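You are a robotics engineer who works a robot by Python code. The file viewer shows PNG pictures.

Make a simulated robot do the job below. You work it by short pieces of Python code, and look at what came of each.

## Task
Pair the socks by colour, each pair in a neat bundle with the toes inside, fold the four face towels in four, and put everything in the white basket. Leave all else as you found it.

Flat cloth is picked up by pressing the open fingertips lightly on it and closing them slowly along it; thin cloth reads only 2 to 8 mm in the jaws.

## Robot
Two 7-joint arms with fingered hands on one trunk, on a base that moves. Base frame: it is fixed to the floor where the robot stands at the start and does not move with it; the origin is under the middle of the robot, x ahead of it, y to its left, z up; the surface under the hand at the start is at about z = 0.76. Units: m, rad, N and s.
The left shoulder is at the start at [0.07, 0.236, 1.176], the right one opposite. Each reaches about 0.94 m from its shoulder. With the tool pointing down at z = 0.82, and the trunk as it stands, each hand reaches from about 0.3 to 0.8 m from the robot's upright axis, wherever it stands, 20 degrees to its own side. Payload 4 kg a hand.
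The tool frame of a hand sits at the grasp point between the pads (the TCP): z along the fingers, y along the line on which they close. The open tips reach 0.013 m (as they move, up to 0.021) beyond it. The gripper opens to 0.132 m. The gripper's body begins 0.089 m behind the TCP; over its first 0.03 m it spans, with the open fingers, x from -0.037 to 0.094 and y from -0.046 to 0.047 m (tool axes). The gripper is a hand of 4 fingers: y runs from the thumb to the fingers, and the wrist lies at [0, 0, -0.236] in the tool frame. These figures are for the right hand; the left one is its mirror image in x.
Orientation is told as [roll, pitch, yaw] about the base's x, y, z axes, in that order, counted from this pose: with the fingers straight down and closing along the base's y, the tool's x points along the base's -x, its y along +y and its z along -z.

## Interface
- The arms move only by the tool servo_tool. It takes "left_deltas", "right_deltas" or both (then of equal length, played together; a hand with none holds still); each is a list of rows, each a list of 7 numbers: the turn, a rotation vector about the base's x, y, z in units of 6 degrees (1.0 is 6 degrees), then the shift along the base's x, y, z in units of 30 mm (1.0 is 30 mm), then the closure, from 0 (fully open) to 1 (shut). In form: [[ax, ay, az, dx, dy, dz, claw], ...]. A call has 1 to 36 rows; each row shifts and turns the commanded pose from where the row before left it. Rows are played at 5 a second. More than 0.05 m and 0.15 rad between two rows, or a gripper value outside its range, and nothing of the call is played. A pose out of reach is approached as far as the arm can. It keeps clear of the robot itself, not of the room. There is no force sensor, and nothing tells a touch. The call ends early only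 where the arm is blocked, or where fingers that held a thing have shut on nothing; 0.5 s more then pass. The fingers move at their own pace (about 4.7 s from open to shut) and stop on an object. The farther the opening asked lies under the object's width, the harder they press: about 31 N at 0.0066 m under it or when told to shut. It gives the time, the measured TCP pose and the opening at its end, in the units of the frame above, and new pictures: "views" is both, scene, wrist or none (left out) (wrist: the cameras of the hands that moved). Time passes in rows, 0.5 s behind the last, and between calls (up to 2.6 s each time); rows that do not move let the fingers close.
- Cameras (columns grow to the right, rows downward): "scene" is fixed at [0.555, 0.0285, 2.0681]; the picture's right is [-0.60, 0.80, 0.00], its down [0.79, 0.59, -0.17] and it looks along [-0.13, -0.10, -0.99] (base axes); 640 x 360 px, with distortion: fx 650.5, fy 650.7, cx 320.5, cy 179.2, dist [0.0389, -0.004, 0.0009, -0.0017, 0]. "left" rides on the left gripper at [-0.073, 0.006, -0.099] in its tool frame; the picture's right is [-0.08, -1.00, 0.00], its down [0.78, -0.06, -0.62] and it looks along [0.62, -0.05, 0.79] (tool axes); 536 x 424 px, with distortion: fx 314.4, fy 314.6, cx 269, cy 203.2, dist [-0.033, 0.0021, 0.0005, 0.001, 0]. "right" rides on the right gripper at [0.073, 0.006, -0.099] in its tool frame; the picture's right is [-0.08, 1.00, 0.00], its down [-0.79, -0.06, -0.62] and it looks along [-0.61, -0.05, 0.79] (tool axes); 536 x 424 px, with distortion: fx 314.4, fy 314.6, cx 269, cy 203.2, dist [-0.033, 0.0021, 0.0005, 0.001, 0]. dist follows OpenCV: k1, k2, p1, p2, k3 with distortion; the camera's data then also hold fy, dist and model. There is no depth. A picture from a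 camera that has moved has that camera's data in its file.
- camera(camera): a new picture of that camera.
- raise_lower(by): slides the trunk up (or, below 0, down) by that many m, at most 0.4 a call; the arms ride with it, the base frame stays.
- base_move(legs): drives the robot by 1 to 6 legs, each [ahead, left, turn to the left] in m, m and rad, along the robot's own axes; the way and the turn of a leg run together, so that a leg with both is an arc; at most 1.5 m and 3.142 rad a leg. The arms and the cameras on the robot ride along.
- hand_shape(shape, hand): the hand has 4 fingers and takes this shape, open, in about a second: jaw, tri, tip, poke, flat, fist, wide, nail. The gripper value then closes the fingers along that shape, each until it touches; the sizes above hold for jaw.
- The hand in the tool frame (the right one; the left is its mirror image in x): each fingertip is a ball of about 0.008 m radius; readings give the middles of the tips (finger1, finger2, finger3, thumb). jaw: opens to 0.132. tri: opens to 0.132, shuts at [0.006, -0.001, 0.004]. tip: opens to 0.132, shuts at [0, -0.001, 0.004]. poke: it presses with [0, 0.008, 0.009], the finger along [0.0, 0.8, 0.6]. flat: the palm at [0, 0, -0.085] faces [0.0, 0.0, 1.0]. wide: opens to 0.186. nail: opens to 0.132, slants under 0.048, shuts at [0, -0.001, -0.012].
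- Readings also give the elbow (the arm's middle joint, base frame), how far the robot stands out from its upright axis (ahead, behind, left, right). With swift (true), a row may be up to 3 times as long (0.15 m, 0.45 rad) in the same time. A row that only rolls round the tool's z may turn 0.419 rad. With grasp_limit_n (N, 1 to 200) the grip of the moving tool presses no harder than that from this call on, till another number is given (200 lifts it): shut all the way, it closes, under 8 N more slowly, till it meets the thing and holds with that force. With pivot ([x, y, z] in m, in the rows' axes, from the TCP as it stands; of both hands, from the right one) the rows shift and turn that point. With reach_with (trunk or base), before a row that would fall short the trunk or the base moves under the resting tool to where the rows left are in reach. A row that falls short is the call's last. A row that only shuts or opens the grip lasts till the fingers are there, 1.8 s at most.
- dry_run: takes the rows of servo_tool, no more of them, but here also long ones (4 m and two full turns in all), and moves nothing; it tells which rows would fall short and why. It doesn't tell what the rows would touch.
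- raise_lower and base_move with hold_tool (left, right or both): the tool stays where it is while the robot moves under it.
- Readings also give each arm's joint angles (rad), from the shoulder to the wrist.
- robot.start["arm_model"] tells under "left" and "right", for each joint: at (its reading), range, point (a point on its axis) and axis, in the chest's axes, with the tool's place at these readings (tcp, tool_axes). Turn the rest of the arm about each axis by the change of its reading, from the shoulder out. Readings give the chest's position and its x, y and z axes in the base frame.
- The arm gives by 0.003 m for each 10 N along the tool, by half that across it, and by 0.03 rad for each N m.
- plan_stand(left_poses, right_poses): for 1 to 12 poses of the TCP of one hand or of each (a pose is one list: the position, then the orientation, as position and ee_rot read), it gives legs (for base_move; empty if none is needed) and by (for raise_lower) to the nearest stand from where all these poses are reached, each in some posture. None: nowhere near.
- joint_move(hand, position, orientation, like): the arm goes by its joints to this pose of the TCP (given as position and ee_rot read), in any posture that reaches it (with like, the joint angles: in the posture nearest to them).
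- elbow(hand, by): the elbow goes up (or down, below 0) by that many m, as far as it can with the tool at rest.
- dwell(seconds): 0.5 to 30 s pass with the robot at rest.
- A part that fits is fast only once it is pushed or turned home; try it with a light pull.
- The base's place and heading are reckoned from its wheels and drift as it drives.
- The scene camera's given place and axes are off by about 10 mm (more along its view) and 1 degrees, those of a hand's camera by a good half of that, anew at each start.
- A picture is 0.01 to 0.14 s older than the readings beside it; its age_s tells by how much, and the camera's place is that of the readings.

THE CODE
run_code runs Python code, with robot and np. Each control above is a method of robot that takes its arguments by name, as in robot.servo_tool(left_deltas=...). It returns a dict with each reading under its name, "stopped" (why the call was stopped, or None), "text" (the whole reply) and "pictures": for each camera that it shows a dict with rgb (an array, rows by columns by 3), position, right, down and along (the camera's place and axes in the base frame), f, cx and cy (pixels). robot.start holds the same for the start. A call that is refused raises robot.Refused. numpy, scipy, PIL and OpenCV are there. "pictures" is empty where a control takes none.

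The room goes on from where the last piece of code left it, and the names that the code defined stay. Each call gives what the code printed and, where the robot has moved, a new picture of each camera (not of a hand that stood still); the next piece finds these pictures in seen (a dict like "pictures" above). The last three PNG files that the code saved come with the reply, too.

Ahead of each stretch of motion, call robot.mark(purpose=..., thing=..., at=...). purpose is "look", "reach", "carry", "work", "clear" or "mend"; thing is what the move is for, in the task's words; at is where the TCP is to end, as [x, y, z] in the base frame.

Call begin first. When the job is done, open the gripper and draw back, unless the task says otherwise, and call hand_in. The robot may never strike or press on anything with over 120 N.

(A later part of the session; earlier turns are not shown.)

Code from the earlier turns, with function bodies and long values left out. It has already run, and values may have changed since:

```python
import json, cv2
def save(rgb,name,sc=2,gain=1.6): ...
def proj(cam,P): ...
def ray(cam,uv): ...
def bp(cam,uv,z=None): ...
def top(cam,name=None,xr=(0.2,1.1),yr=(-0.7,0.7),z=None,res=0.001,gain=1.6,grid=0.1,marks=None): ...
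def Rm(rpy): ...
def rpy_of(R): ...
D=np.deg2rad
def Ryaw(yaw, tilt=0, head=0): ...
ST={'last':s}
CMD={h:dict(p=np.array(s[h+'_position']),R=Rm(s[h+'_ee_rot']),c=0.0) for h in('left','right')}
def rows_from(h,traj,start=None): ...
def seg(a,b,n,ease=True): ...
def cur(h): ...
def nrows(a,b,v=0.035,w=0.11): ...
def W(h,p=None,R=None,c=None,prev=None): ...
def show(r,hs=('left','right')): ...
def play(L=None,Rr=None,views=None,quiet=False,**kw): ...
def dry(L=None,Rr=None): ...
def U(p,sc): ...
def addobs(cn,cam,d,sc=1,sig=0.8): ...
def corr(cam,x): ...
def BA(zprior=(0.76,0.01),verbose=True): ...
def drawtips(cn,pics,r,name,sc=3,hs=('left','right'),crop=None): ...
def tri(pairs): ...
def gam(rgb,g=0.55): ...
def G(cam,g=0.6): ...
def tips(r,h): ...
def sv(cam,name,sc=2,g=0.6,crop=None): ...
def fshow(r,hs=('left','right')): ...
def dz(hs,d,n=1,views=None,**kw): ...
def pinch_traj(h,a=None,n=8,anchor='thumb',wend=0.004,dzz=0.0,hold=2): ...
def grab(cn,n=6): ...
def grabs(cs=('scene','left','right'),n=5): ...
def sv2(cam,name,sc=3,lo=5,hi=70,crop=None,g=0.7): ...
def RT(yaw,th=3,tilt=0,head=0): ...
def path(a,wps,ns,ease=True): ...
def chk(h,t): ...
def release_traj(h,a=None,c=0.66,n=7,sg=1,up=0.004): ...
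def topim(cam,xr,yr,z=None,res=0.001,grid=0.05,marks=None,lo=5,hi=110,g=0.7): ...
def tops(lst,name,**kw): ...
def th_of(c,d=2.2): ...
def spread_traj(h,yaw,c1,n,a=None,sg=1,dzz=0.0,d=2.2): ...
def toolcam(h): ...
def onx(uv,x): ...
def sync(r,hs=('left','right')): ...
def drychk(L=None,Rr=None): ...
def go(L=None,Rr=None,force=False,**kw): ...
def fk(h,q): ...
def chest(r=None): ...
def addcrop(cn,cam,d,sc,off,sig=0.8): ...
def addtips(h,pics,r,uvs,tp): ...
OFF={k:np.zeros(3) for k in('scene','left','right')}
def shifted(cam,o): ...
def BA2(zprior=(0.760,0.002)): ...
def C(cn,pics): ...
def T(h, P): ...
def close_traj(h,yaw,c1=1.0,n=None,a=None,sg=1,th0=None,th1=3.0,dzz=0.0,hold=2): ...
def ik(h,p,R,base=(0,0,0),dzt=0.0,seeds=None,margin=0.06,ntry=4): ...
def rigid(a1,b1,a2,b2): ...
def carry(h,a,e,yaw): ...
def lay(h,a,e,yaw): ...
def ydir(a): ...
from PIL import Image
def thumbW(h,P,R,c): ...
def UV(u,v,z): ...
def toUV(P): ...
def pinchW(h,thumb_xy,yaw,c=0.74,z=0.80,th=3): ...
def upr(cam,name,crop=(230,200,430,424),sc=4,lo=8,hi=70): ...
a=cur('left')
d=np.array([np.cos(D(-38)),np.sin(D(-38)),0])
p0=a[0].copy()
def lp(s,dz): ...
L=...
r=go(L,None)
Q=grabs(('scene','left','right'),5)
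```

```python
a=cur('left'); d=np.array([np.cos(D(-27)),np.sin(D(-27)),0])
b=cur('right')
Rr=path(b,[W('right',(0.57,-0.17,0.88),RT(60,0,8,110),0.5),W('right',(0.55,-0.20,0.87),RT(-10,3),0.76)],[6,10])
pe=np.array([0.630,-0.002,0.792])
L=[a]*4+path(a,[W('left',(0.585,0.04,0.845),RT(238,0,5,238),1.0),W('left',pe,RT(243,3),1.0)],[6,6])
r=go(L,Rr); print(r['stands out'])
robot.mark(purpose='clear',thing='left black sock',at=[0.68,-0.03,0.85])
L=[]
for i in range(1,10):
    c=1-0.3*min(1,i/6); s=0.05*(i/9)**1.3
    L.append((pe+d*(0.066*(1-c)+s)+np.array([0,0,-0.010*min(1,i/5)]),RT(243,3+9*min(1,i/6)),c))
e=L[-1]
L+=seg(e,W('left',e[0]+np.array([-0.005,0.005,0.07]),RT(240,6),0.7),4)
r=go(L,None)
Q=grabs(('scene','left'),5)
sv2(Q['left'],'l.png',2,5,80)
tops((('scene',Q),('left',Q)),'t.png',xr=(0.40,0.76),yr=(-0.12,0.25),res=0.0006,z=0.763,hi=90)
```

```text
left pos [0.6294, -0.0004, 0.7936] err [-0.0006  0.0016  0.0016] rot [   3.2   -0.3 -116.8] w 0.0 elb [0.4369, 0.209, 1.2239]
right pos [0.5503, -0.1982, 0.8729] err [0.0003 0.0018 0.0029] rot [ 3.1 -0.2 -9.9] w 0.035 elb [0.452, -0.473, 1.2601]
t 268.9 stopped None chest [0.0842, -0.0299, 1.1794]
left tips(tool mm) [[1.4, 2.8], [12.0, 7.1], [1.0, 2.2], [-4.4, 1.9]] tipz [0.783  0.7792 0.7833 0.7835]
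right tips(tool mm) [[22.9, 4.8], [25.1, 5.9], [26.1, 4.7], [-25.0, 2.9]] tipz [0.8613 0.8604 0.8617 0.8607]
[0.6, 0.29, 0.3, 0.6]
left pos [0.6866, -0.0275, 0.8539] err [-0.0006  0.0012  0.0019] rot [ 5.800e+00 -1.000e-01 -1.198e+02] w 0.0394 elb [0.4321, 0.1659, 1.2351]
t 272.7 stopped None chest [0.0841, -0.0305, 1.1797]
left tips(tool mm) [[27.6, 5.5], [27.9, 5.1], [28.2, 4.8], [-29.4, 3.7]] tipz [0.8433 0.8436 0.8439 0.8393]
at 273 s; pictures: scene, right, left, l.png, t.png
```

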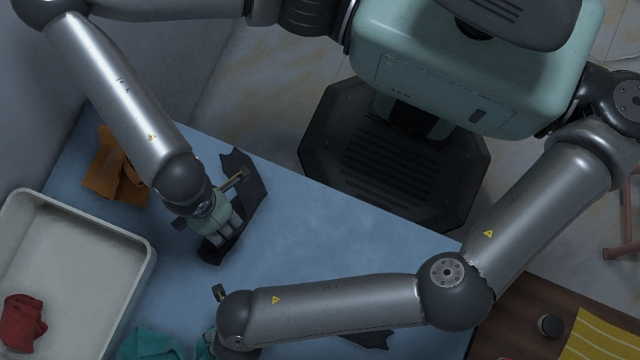

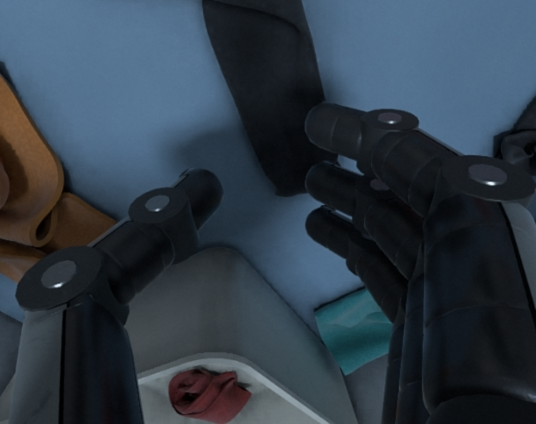

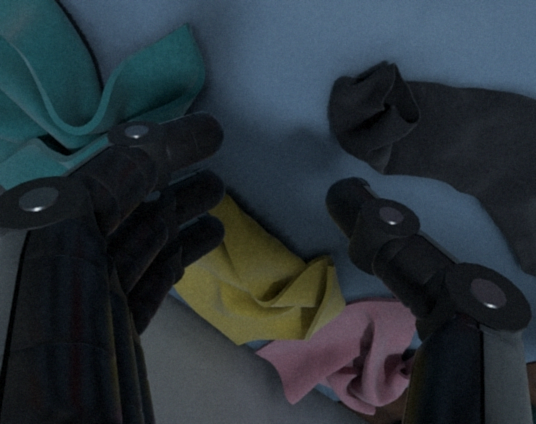

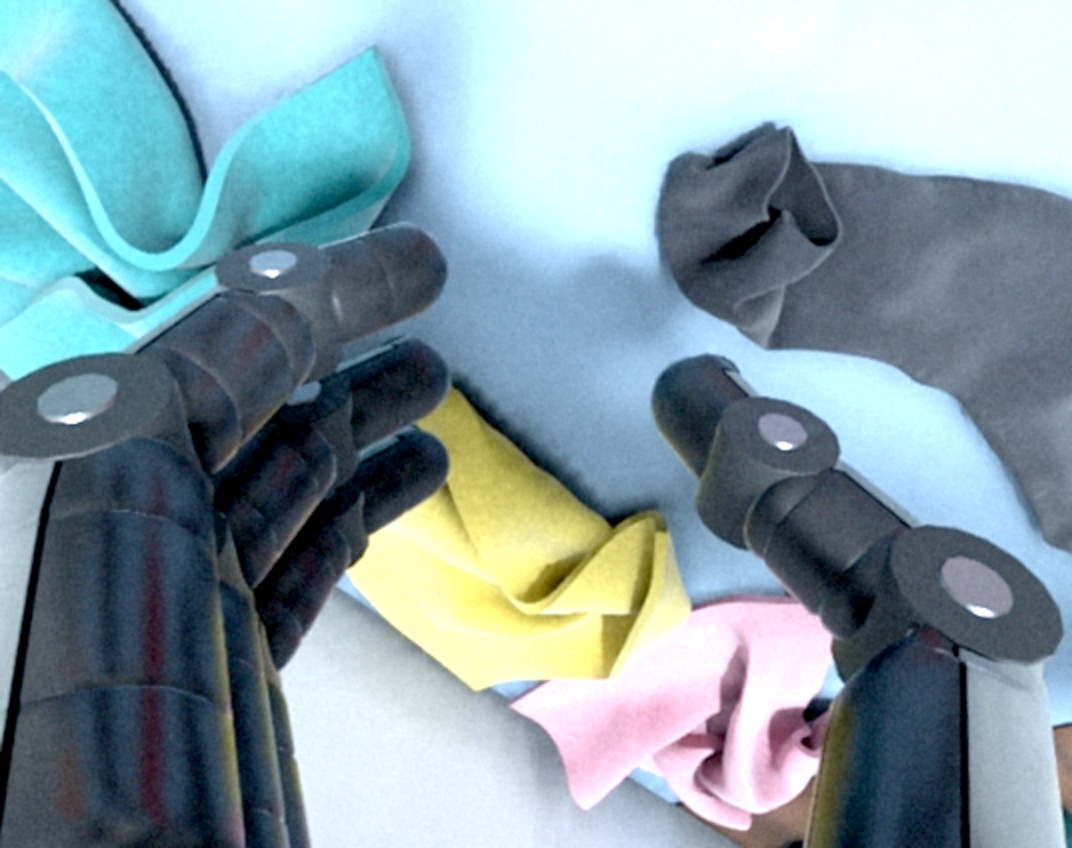

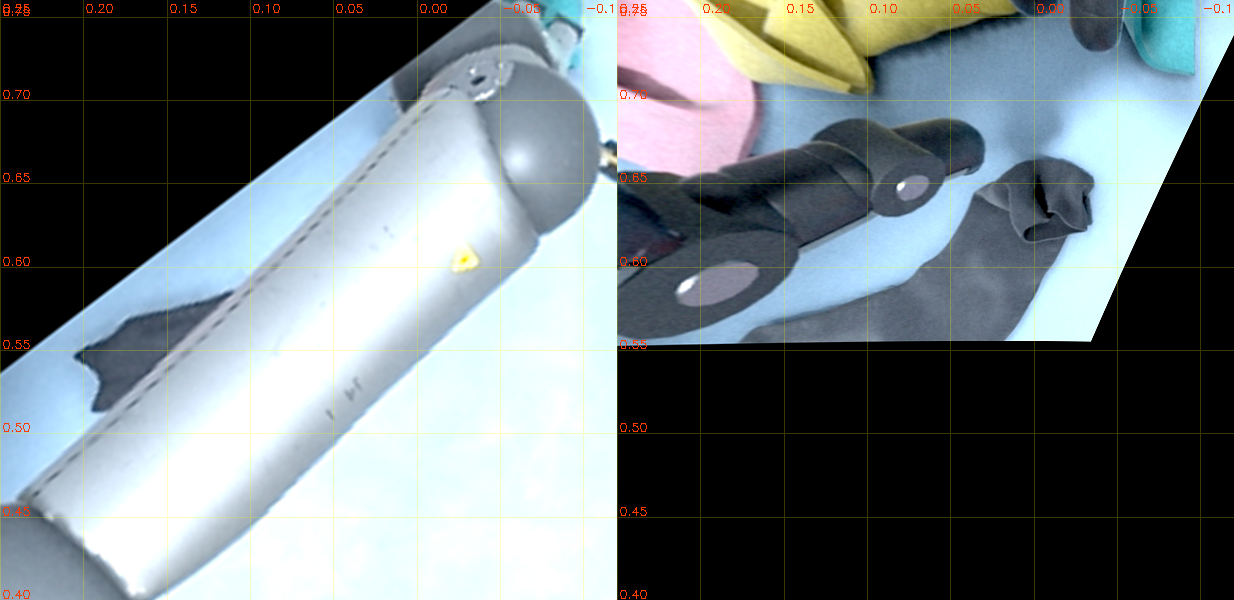

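```python
robot.mark(purpose='reach',thing='toe of the right black sock',at=[0.445,-0.24,0.80])
r=robot.base_move(legs=[[0.0,0.085,0.0]],hold_tool='right'); print(r['text']); sync(r); ST['last']=r; print(CMD)
```

```text
t: 274.9
left_position: [0.6669, 0.0539, 0.8542]
left_ee_rot: [0.103, -0.004, -2.093]
left_gripper_width: 0.0394
left_shape: jaw
left_fingertips: [[-0.0229, 0.0276, 0.0055], [-0.0003, 0.0279, 0.0051], [0.0227, 0.0282, 0.0048], [0.0004, -0.0294, 0.0037]]
left_joint angles: [1.789, -0.302, -2.08, 0.96, -1.1, 0.438, 2.157]
left_elbow: [0.4129, 0.2471, 1.235]
right_position: [0.5499, -0.1994, 0.8732]
right_ee_rot: [0.056, -0.002, -0.173]
right_gripper_width: 0.0326
right_shape: jaw
right_fingertips: [[0.0229, 0.0238, 0.0063], [-0.0001, 0.0244, 0.0047], [-0.0232, 0.0242, 0.0062], [0.0, -0.025, 0.0029]]
right_joint angles: [2.136, 1.246, -2.211, 2.161, -1.337, 0.098, 1.285]
right_elbow: [0.38, -0.443, 1.236]
trunk travel left (down, up): [-0.659, 0.281]
robot x, y, heading: [0.0615, 0.0547, 0.239]
stands out: [0.66, 0.29, 0.31, 0.64]
chest position: [0.0642, 0.0513, 1.1797]
chest axes: [[0.9716, 0.2366, -0.0035], [-0.2366, 0.9716, 0.0013], [0.0037, -0.0004, 1.0]]
{'left': {'p': array([0.6674, 0.0535, 0.8532]), 'R': array([[ 0.49878733,  0.86233379,  0.08713003],
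       [ 0.86671518, -0.49579136, -0.05473322],
       [-0.00399999,  0.10281715, -0.99469223]]), 'c': 0.7}, 'right': {'p': array([ 0.5509, -0.1997,  0.8708]), 'R': array([[-0.98507082,  0.17175822,  0.01160177],
       [ 0.17213799,  0.98354786,  0.05479151],
       [-0.002     ,  0.05597062, -0.99843041]]), 'c': 0.76}}
at 275 s; pictures: scene, left
```

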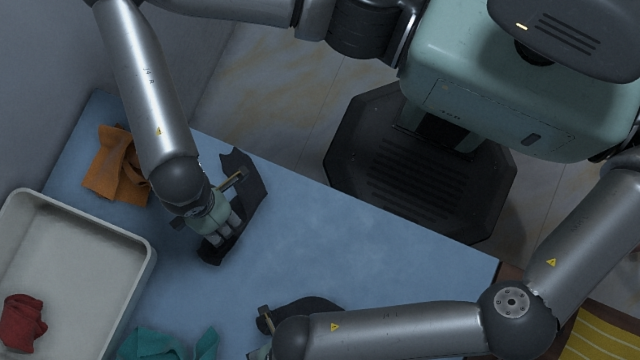

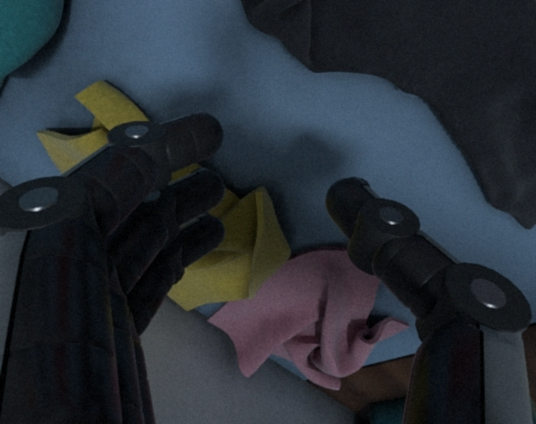

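```python
b=cur('right')
t=seg(b,pinchW('right',(0.432,-0.272),-18,0.76,0.80),7)
a=cur('left')
L=seg(a,pinchW('left',(0.533,0.185),187,0.74,0.815),11)
r=go(L[:5],t[:5]); print(r['stands out'])
if r['stands out'][3]<=0.685:
    r=go(L[5:],t[5:]); print(r['stands out'])
    Q=grabs(('scene','left','right'),5)
    sv2(Q['right'],'r.png',2,5,90)
    tops((('scene',Q),('right',Q)),'t.png',xr=(0.38,0.56),yr=(-0.33,-0.13),res=0.0004,z=0.763,marks=tips(r,'right')+OFF['right'],hi=90)
    tops((('scene',Q),('left',Q)),'t2.png',xr=(0.46,0.70),yr=(-0.05,0.25),res=0.0005,z=0.763,marks=tips(r,'left')+OFF['left'],hi=90)
```

```text
left pos [0.6092, 0.0993, 0.8383] err [-0.0008  0.      0.002 ] rot [   4.9    0.6 -143.4] w 0.0377 elb [0.4111, 0.3231, 1.2569]
right pos [0.469, -0.233, 0.8192] err [-0.0016 -0.0003  0.0024] rot [  3.1  -0.1 -16.3] w 0.0326 elb [0.315, -0.484, 1.1841]
t 276.3 stopped None chest [0.0636, 0.0505, 1.1796]
left tips(tool mm) [[27.1, 5.2], [26.7, 4.6], [26.8, 4.6], [-27.6, 4.3]] tipz [0.8272 0.828  0.8282 0.8237]
right tips(tool mm) [[23.8, 6.3], [24.4, 4.7], [24.2, 6.2], [-25.0, 2.9]] tipz [0.8061 0.8078 0.8064 0.807 ]
[0.6, 0.29, 0.3, 0.66]
left pos [0.5367, 0.1568, 0.8164] err [-0.0006 -0.0003  0.0014] rot [   3.1    0.3 -173.2] w 0.0357 elb [0.3959, 0.3791, 1.2809]
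right pos [0.4442, -0.243, 0.8018] err [-0.0015 -0.0001  0.0018] rot [  3.1   0.2 -18.1] w 0.0326 elb [0.29, -0.4931, 1.1689]
t 277.8 stopped None chest [0.0635, 0.0507, 1.1796]
left tips(tool mm) [[24.4, 4.8], [26.2, 5.0], [25.1, 5.2], [-27.6, 4.3]] tipz [0.8048 0.8048 0.8047 0.8026]
right tips(tool mm) [[23.8, 6.3], [24.4, 4.7], [24.2, 6.2], [-25.0, 2.9]] tipz [0.7889 0.7904 0.7888 0.7896]
[0.53, 0.29, 0.31, 0.66]
at 278 s; pictures: scene, right, left, r.png, t.png, t2.png
```

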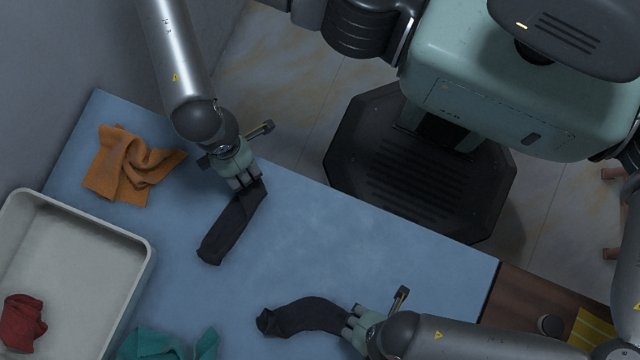

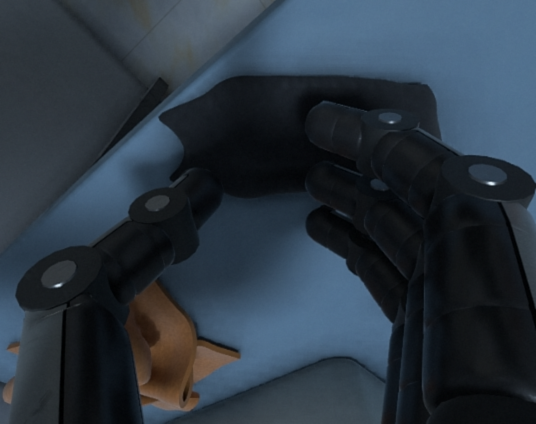

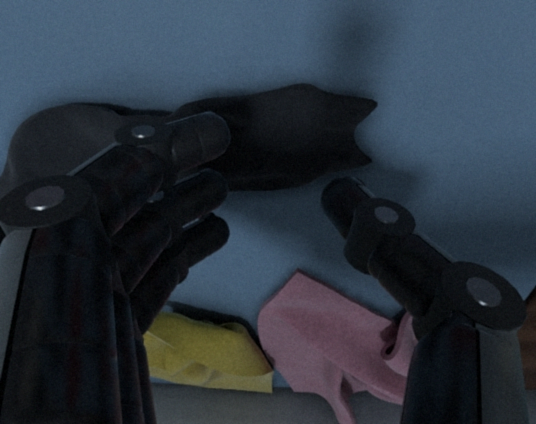

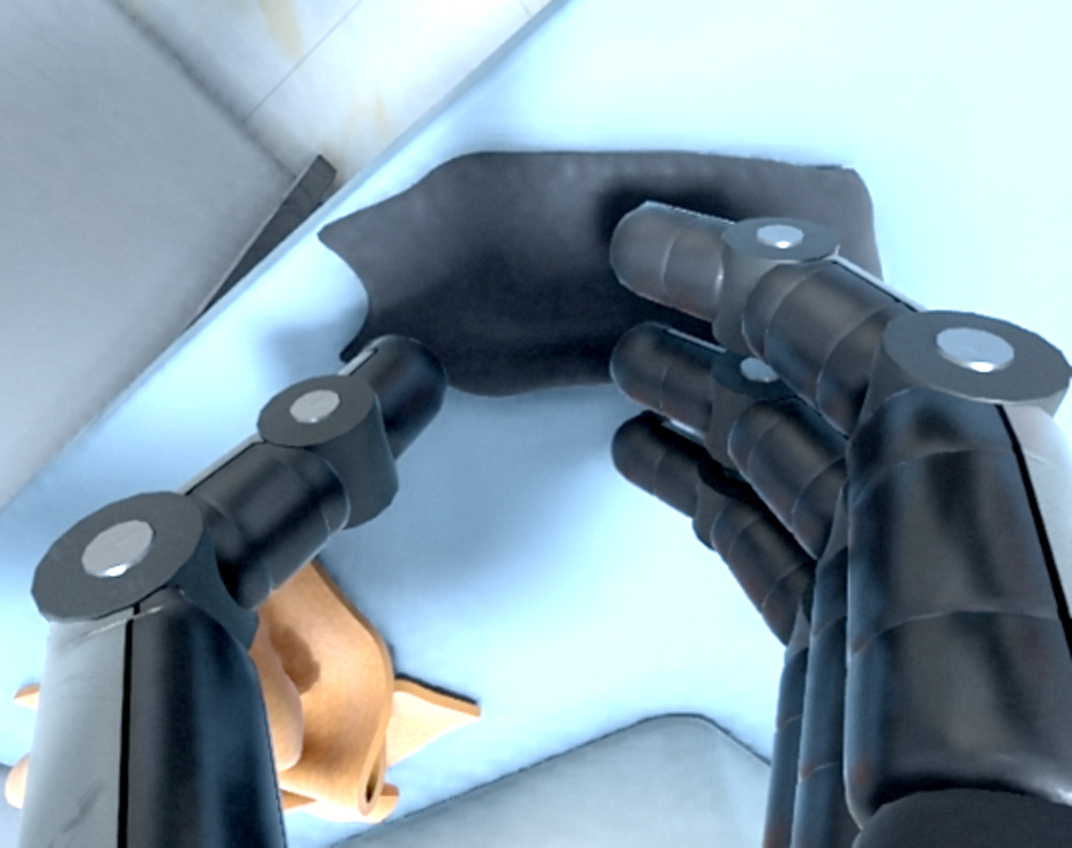

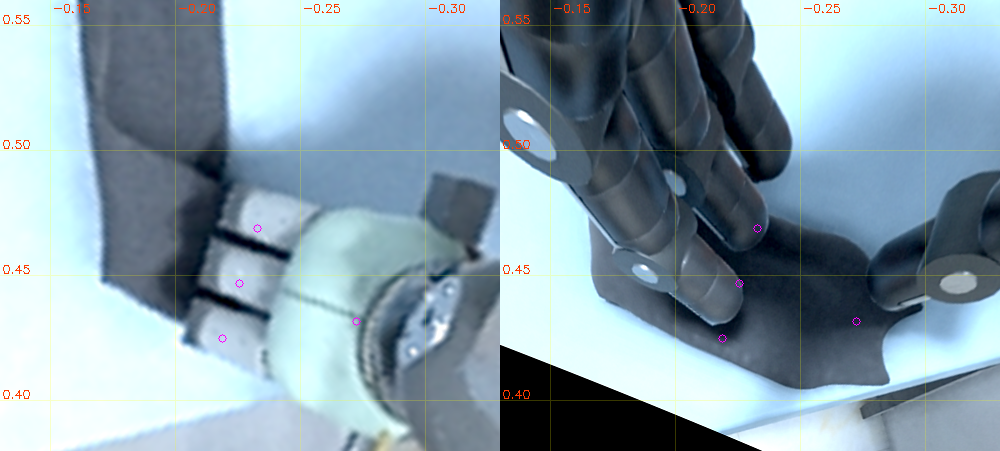

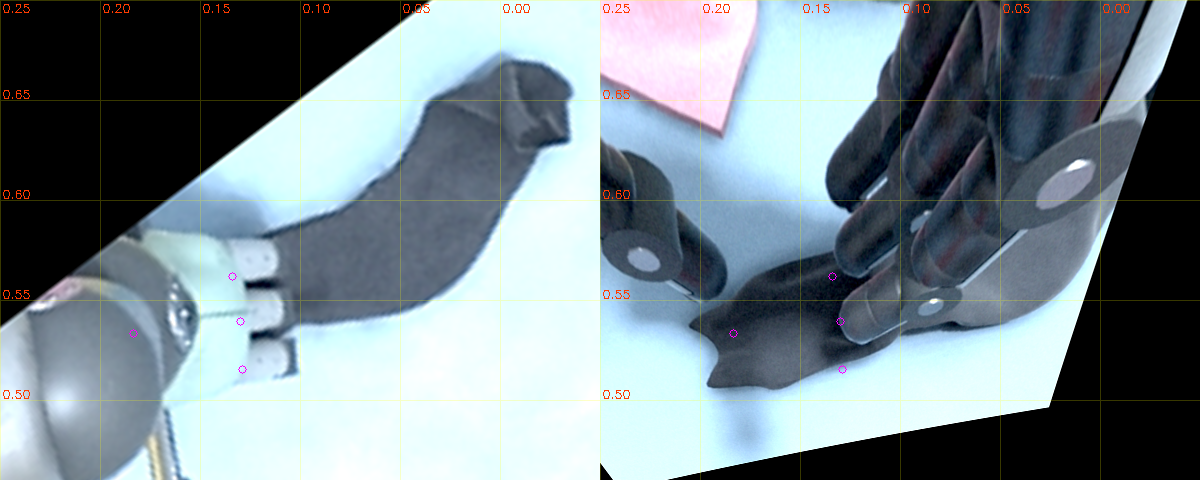

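```python
for h in ('left','right'): OFF[h]=OFF[h]+np.array([0.006,0,0])
robot.mark(purpose='reach',thing='toe of the right black sock',at=[0.445,-0.245,0.77])
b=cur('right'); p=b[0].copy(); p[2]=0.770; p[1]-=0.003; p[0]-=0.002
t=seg(b,W('right',p,RT(-18,3),0.78),4); t+=[t[-1]]
t+=close_traj('right',-18,a=t[-1],n=6,sg=-0.6,th1=5,dzz=-0.001)
r=go(None,t,grasp_limit_n=12)
robot.mark(purpose='work',thing='unfold the black foot',at=[0.44,-0.06,0.80])
b=cur('right')
t=path(b,[W('right',T('right',(0.446,-0.225,0.815)),RT(-12,4),1.0),W('right',T('right',(0.448,-0.165,0.842)),RT(0,2),1.0),W('right',T('right',(0.444,-0.10,0.812)),RT(14,2),1.0)],[3,4,5])
pe=t[-1][0]; d=np.array([np.cos(D(106)),np.sin(D(106)),0])
for i in range(1,8):
    c=1-0.3*min(1,i/5); s=0.045*(i/7)
    t.append((pe+d*(0.066*(1-c)+s)+np.array([0,0,-0.012*min(1,i/5)]),RT(16,3+6*min(1,i/5)),c))
r=go(None,t); print(r['stands out'])
Q=grabs(('scene','right'),5)
sv2(Q['right'],'r.png',2,5,90)
tops((('scene',Q),('right',Q)),'t.png',xr=(0.36,0.56),yr=(-0.23,0.02),res=0.0005,z=0.763,marks=tips(r,'right')+OFF['right'],hi=90)
```

```text
right pos [0.4448, -0.2393, 0.7722] err [-0.0011 -0.0001  0.0032] rot [  4.9   0.  -18. ] w 0.0048 elb [0.2888, -0.4931, 1.166]
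t 280.8 stopped None chest [0.0634, 0.0507, 1.1797]
right tips(tool mm) [[6.1, 4.3], [12.0, 5.3], [5.2, 3.2], [-5.6, 0.8]] tipz [0.7604 0.76   0.7615 0.7629]
right pos [0.4236, -0.0318, 0.8023] err [-0.0023  0.0004  0.0019] rot [ 9.   0.2 16.1] w 0.0398 elb [0.4808, -0.3421, 1.203]
t 285.1 stopped None chest [0.0641, 0.0515, 1.1792]
right tips(tool mm) [[27.2, 4.6], [28.2, 5.5], [27.2, 5.0], [-28.4, 2.6]] tipz [0.7941 0.7933 0.7935 0.7873]
[0.53, 0.29, 0.31, 0.56]
at 285 s; pictures: scene, right, r.png, t.png
```

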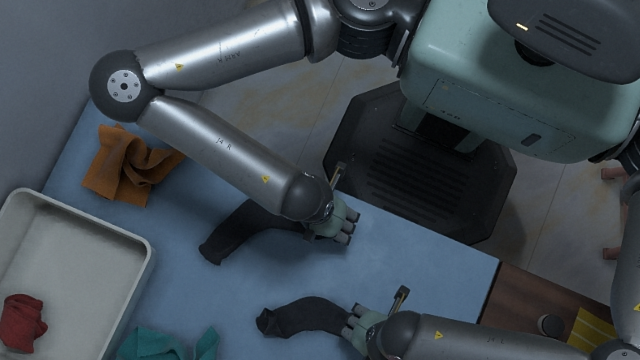

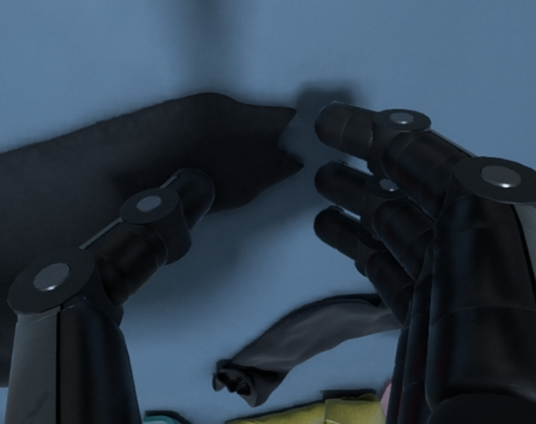

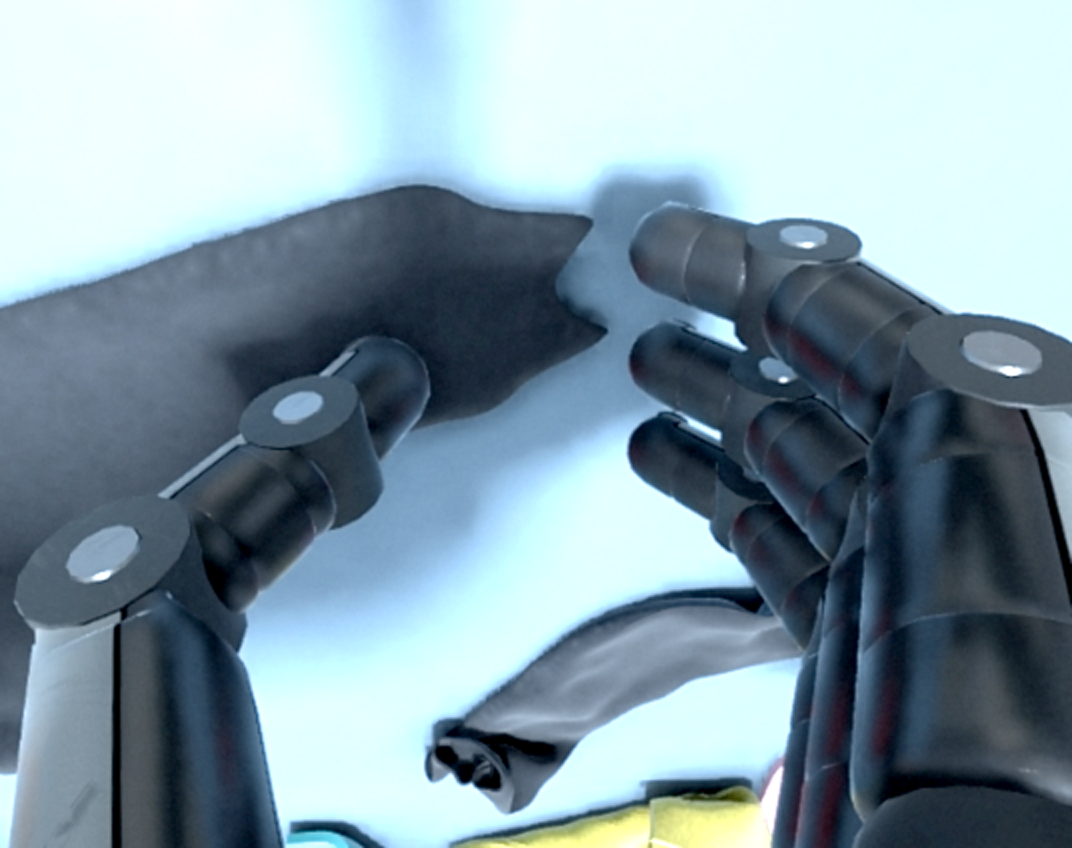

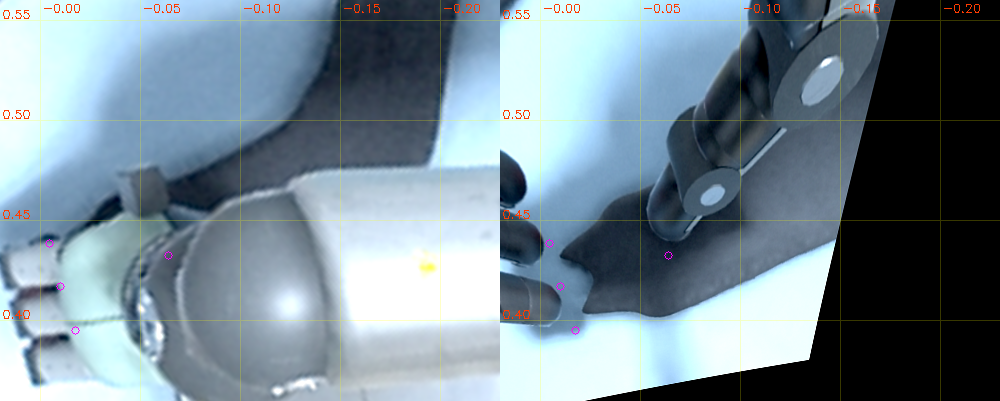

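```python
robot.mark(purpose='reach',thing='cuff of the left black sock',at=[0.64,0.0,0.84])
b=cur('right')
t=path(b,[W('right',(0.48,-0.03,0.85),RT(30,4),0.62),W('right',T('right',(0.635,-0.002,0.835)),RT(62,-8),0.5)],[4,7])
r=go(None,t); print(r['stands out'])
Q=grabs(('scene','right'),8)
sv2(Q['right'],'r.png',2,5,70)
tops((('scene',Q),('right',Q)),'t.png',xr=(0.38,0.74),yr=(-0.25,0.10),res=0.0006,z=0.763,marks=tips(r,'right')+OFF['right'],hi=90)
```

```text
right pos [0.6337, 0.0042, 0.8374] err [-0.001   0.0007  0.002 ] rot [-8.   0.  61.7] w 0.0649 elb [0.5171, -0.227, 1.2571]
t 287.8 stopped None chest [0.0645, 0.0518, 1.1797]
right tips(tool mm) [[40.2, 5.7], [41.3, 5.6], [40.4, 5.2], [-42.5, 2.9]] tipz [0.8182 0.8181 0.8187 0.8324]
[0.6, 0.29, 0.31, 0.46]
at 288 s; pictures: scene, right, r.png, t.png
```

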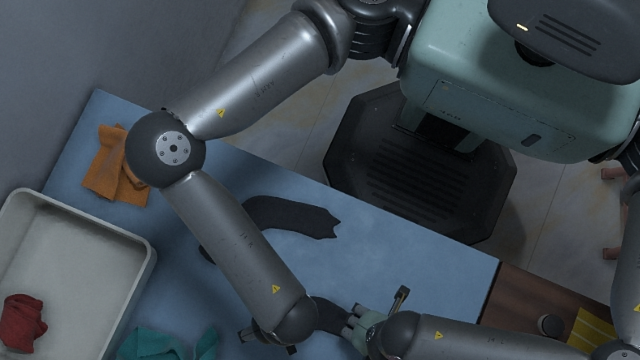

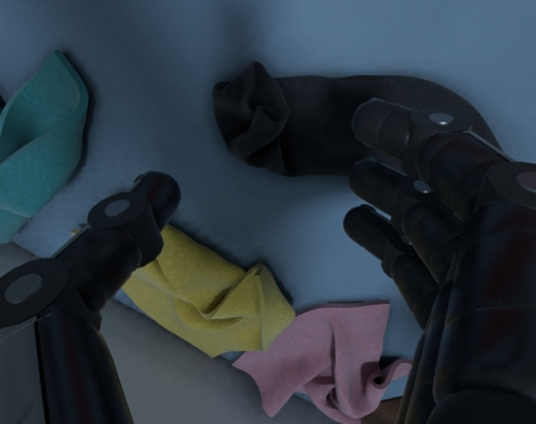

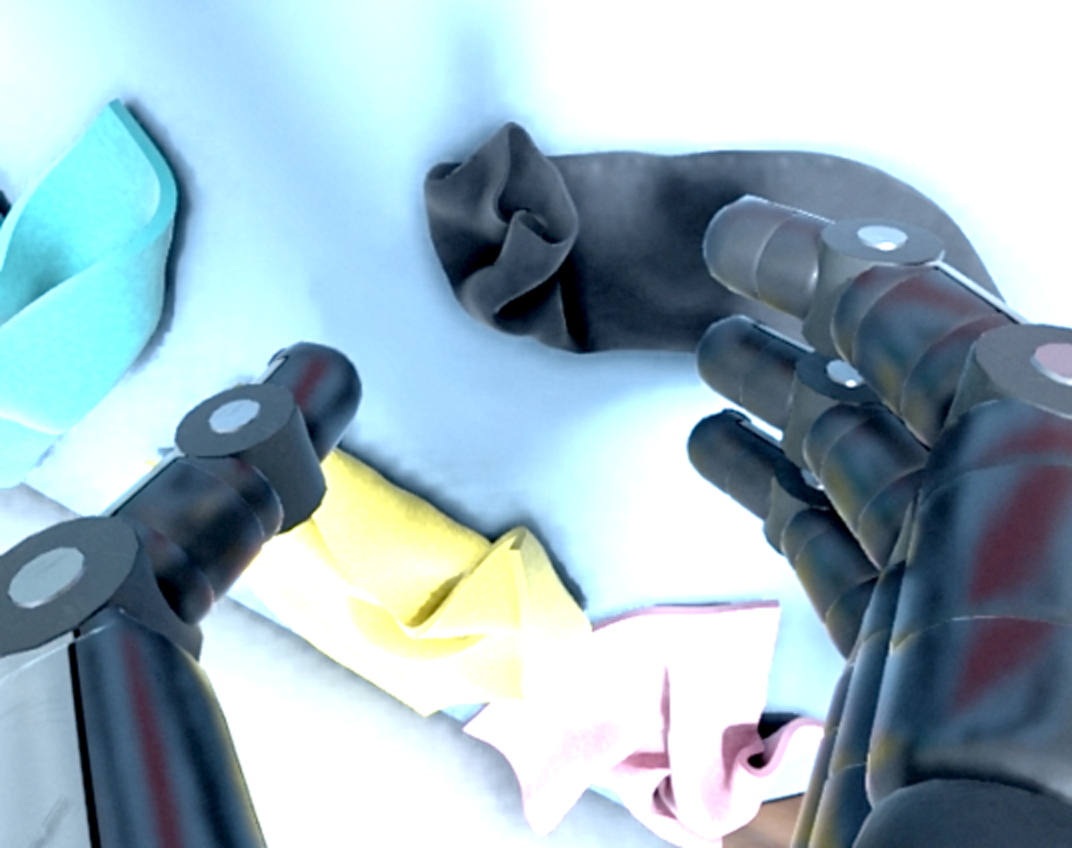

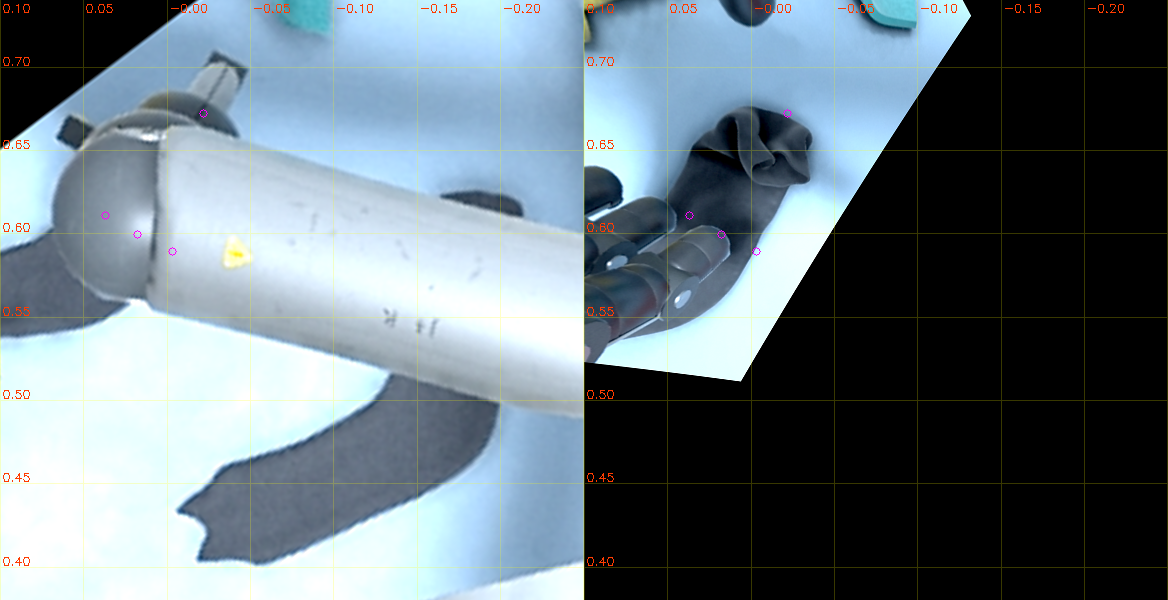

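```python
def fingW(h,P,R,c):
    """waypoint that puts the middle finger's ball at true point P"""
    loc=np.array([0,(0.008+0.066*(1-c)),0.005])
    return (T(h,np.array(P)-R@loc)-np.array([0,0.0005,0.0022 if h=='right' else 0.0013]),R,c)
robot.mark(purpose='work',thing='smooth the black cuff',at=[0.75,-0.05,0.80])
a=cur('left')
w=pinchW('left',(0.533,0.184),190,0.76,0.771,3)
L=seg(a,w,5); L+=[L[-1]]
L+=close_traj('left',190,a=L[-1],n=6,sg=-0.6,th1=5,dzz=-0.0005)
b=cur('right'); R=RT(63,-22); c=0.36
t=[b]*5+path(b,[fingW('right',(0.612,0.012,0.795),R,c),fingW('right',(0.620,0.008,0.779),R,c),fingW('right',(0.665,-0.012,0.779),R,c),fingW('right',(0.712,-0.035,0.777),R,c)],[6,3,6,6])
print(drychk(L,t))
r=go(L,t,grasp_limit_n=12); print(r['stands out'])
b=cur('right')
t=path(b,[W('right',b[0]+np.array([0.0,0.0,0.03]),RT(63,-18),0.45),W('right',T('right',(0.675,-0.02,0.825)),RT(63,0),0.7)],[3,5])
r=go(None,t)
Q=grabs(('scene','right','left'),6)
sv2(Q['right'],'r.png',2,5,70)
tops((('scene',Q),('right',Q)),'t.png',xr=(0.46,0.78),yr=(-0.10,0.22),res=0.0006,z=0.763,marks=tips(r,'right')+OFF['right'],hi=90)
```

```text
True
left pos [0.533, 0.1494, 0.774] err [-0.0009 -0.0004  0.0035] rot [   5.3    0.2 -169.9] w 0.0041 elb [0.4041, 0.383, 1.2459]
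right pos [0.7501, -0.0499, 0.8003] err [-0.0015  0.0004  0.0017] rot [-21.9   0.1  63. ] w 0.0809 elb [0.5251, -0.2179, 1.2229]
t 293.5 stopped None chest [0.0644, 0.0519, 1.1797]
left tips(tool mm) [[4.7, 3.4], [11.6, 4.7], [4.5, 2.8], [-6.4, 1.1]] tipz [0.763  0.7624 0.7637 0.7643]
right tips(tool mm) [[49.9, 4.7], [50.7, 4.9], [49.8, 5.1], [-52.1, 3.0]] tipz [0.7694 0.7689 0.769  0.8089]
[0.7, 0.29, 0.31, 0.46]
right pos [0.6734, -0.0143, 0.828] err [-0.0013  0.0002  0.0026] rot [ 0.2  0.1 62.9] w 0.0422 elb [0.5188, -0.24, 1.2321]
t 295.7 stopped None chest [0.0643, 0.052, 1.179]
right tips(tool mm) [[29.1, 4.7], [28.4, 4.6], [28.8, 5.1], [-29.4, 2.9]] tipz [0.8155 0.8155 0.815  0.817 ]
at 296 s; pictures: scene, right, left, r.png, t.png
```

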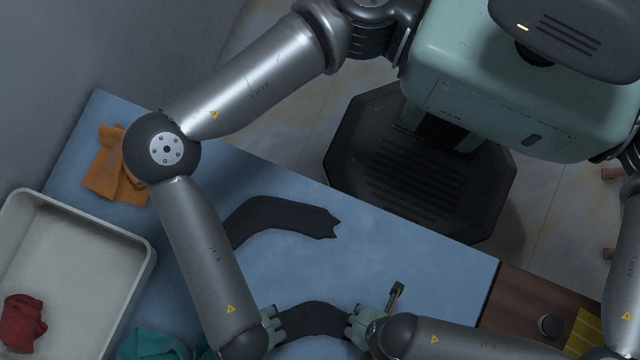

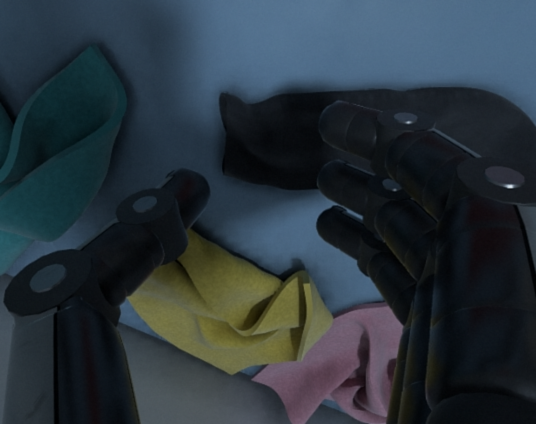

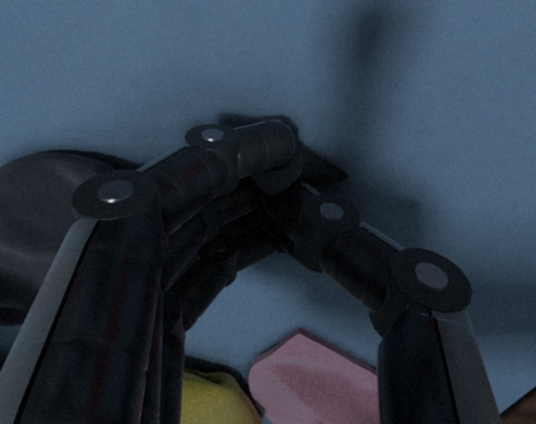

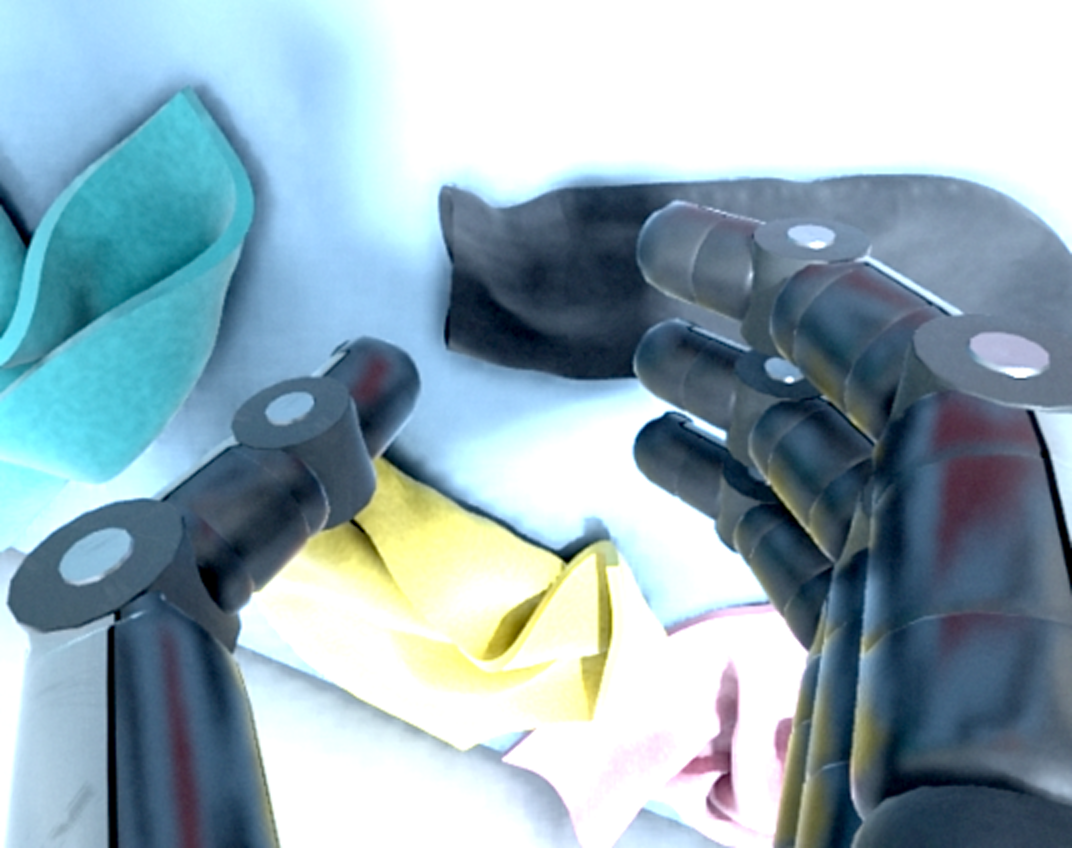

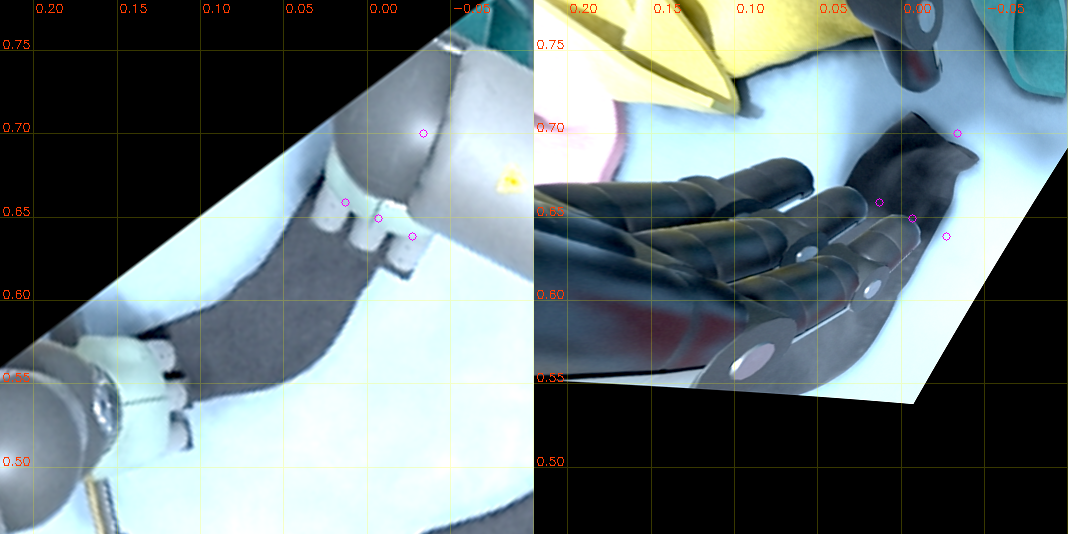

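```python
Q=grabs(('scene','right'),15)
sv2(Q['right'],'r.png',6,6,45,crop=(200,70,380,200))
c0=C('scene',robot.start['pictures'])
a=topim(c0,xr=(0.36,0.72),yr=(-0.28,0.08),res=0.0006,z=0.763,hi=90)
b=topim(C('scene',Q),xr=(0.36,0.72),yr=(-0.28,0.08),res=0.0006,z=0.763,hi=90)
Image.fromarray(np.hstack([a,b])).save('t.png')
```

```text
at 296 s; pictures: r.png, t.png
```

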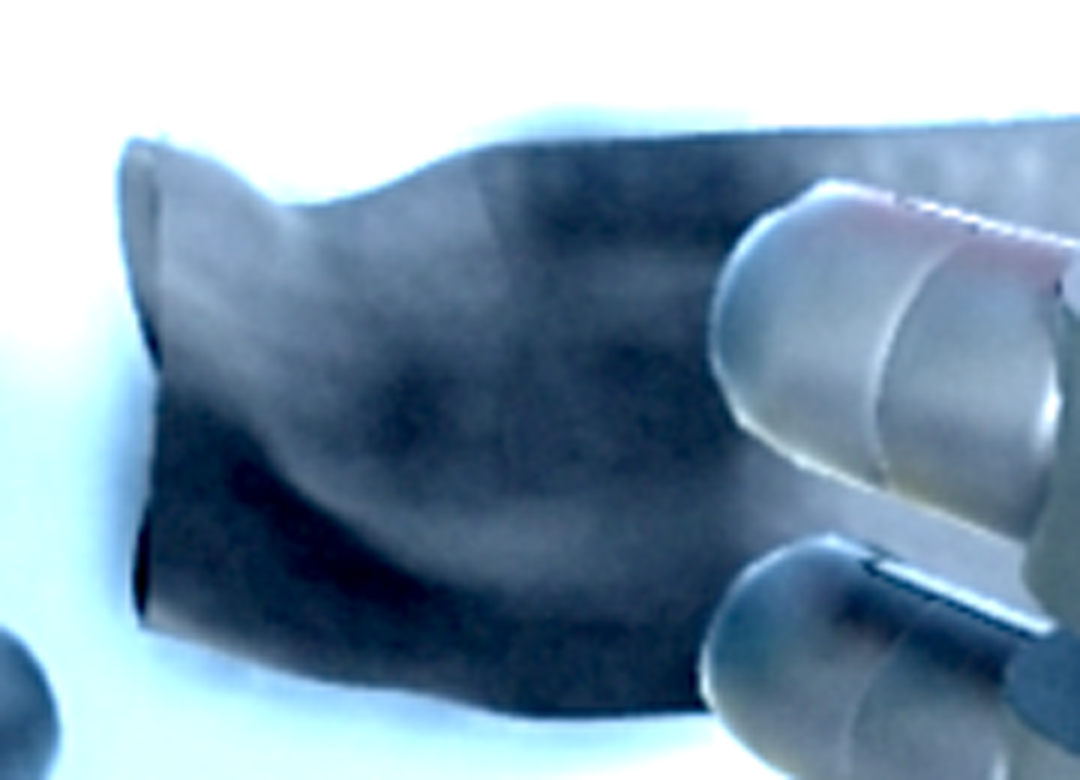

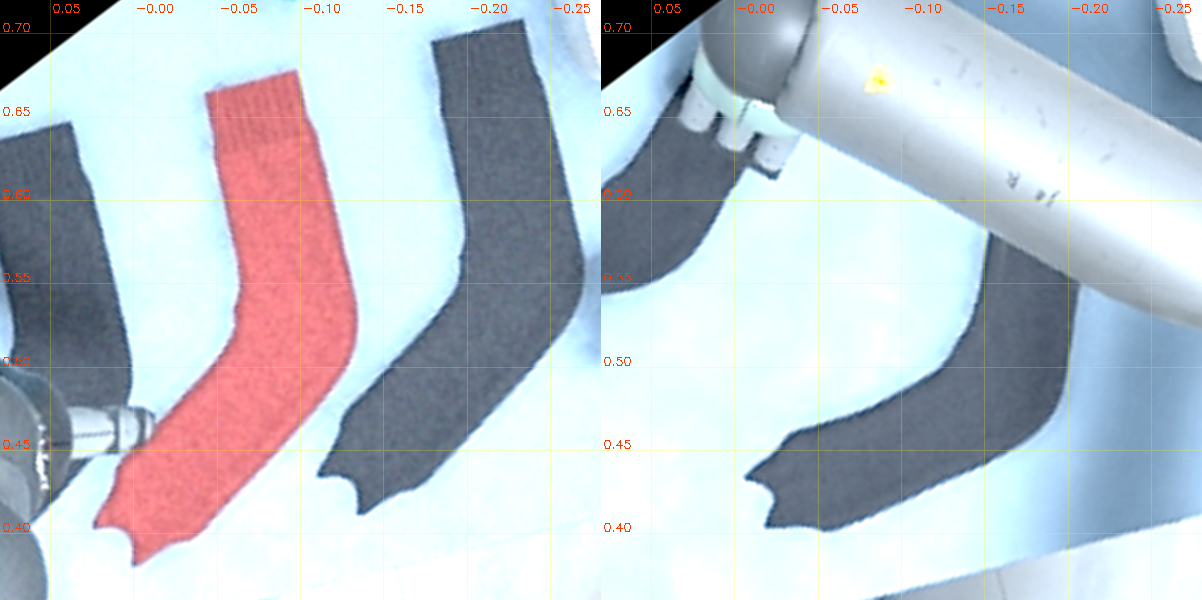

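```python
robot.mark(purpose='reach',thing='cuff of the left black sock',at=[0.667,0.0,0.77])
b=cur('right')
w=pinchW('right',(0.689,-0.020),57,0.75,0.770,3)
t=seg(b,w,5); t+=[t[-1]]
t+=close_traj('right',57,a=t[-1],n=6,sg=-0.6,th1=5,dzz=-0.001)
r=go(None,t,grasp_limit_n=12)
a=cur('left'); b=cur('right')
print(a[0]+OFF['left'],b[0]+OFF['right'])
robot.mark(purpose='carry',thing='black sock onto its mate',at=[0.577,-0.165,0.78])
tl=np.array([0.440,-0.071]); tr=np.array([0.578,-0.171]); hd=np.array([-0.59,-0.81])
def P3(xy,z): return np.array([xy[0],xy[1],z])
al=(a[0]+OFF['left'])[:2]; ar=(b[0]+OFF['right'])[:2]; ch=(ar-al)/np.linalg.norm(ar-al)
L=path(a,[W('left',T('left',P3(al+ch*0.005,0.85)),RT(192,4),1.0),W('left',T('left',P3((al+tl+hd*0.04)/2,0.865)),RT(200,4),1.0),W('left',T('left',P3(tl+hd*0.04,0.855)),RT(208,4),1.0)],[5,5,5])
t=path(b,[W('right',T('right',P3(ar-ch*0.005,0.85)),RT(60,4),1.0),W('right',T('right',P3((ar+tr+hd*0.04)/2,0.865)),RT(72,4),1.0),W('right',T('right',P3(tr+hd*0.04,0.855)),RT(83,4),1.0)],[5,5,5])
r=go(L,t); print(r['stands out'])
Q=grabs(('scene','right','left'),6)
sv2(Q['right'],'r.png',2,5,70); sv2(Q['left'],'l.png',2,5,70)
```

```text
right pos [0.6576, 0.0043, 0.7723] err [-0.0019  0.0009  0.0033] rot [ 5.1 -0.1 57. ] w 0.0078 elb [0.5251, -0.229, 1.192]
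t 299.0 stopped None chest [0.0639, 0.0518, 1.179]
right tips(tool mm) [[7.5, 4.0], [11.3, 3.9], [7.8, 3.5], [-6.0, 0.3]] tipz [0.7609 0.7614 0.7616 0.7635]
[0.53956236 0.14945289 0.77066552] [ 0.66050085 -0.00233785  0.76864732]
DRY: left hand would fall short: row 15 (row 15: joint 2, 5 at its end (1 is at the shoulder); short by 0.009 m and 0.017 rad; no clear posture reaches the last pose from here; it does with the base -0.1 m ahead and 0.0 to the left; it does with the tool turned by [-0.07, -0.244, 0.017] rad about the base axes; with reach_with the robot looks for a place from which the rows are in reach)
left fingertips at the last pose, as now bent (base frame): [[0.392, -0.118, 0.853], [0.417, -0.115, 0.851], [0.433, -0.096, 0.853], [0.408, -0.099, 0.854]]
right fingertips at the last pose, as now bent (base frame): [[0.543, -0.219, 0.854], [0.54, -0.196, 0.853], [0.548, -0.173, 0.854], [0.558, -0.198, 0.856]]
Traceback (most recent call last):
  File "code111", line 15, in <module>
    r=go(L,t); print(r['stands out'])
  File "code31", line 22, in go
    if not drychk(L,Rr) and not force: raise Exception('not in reach; nothing moved')
                                       ^^^^^^^^^^^^^^^^^^^^^^^^^^^^^^^^^^^^^^^^^^^^^^
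Exception: not in reach; nothing moved
at 299 s; pictures: scene, right
```

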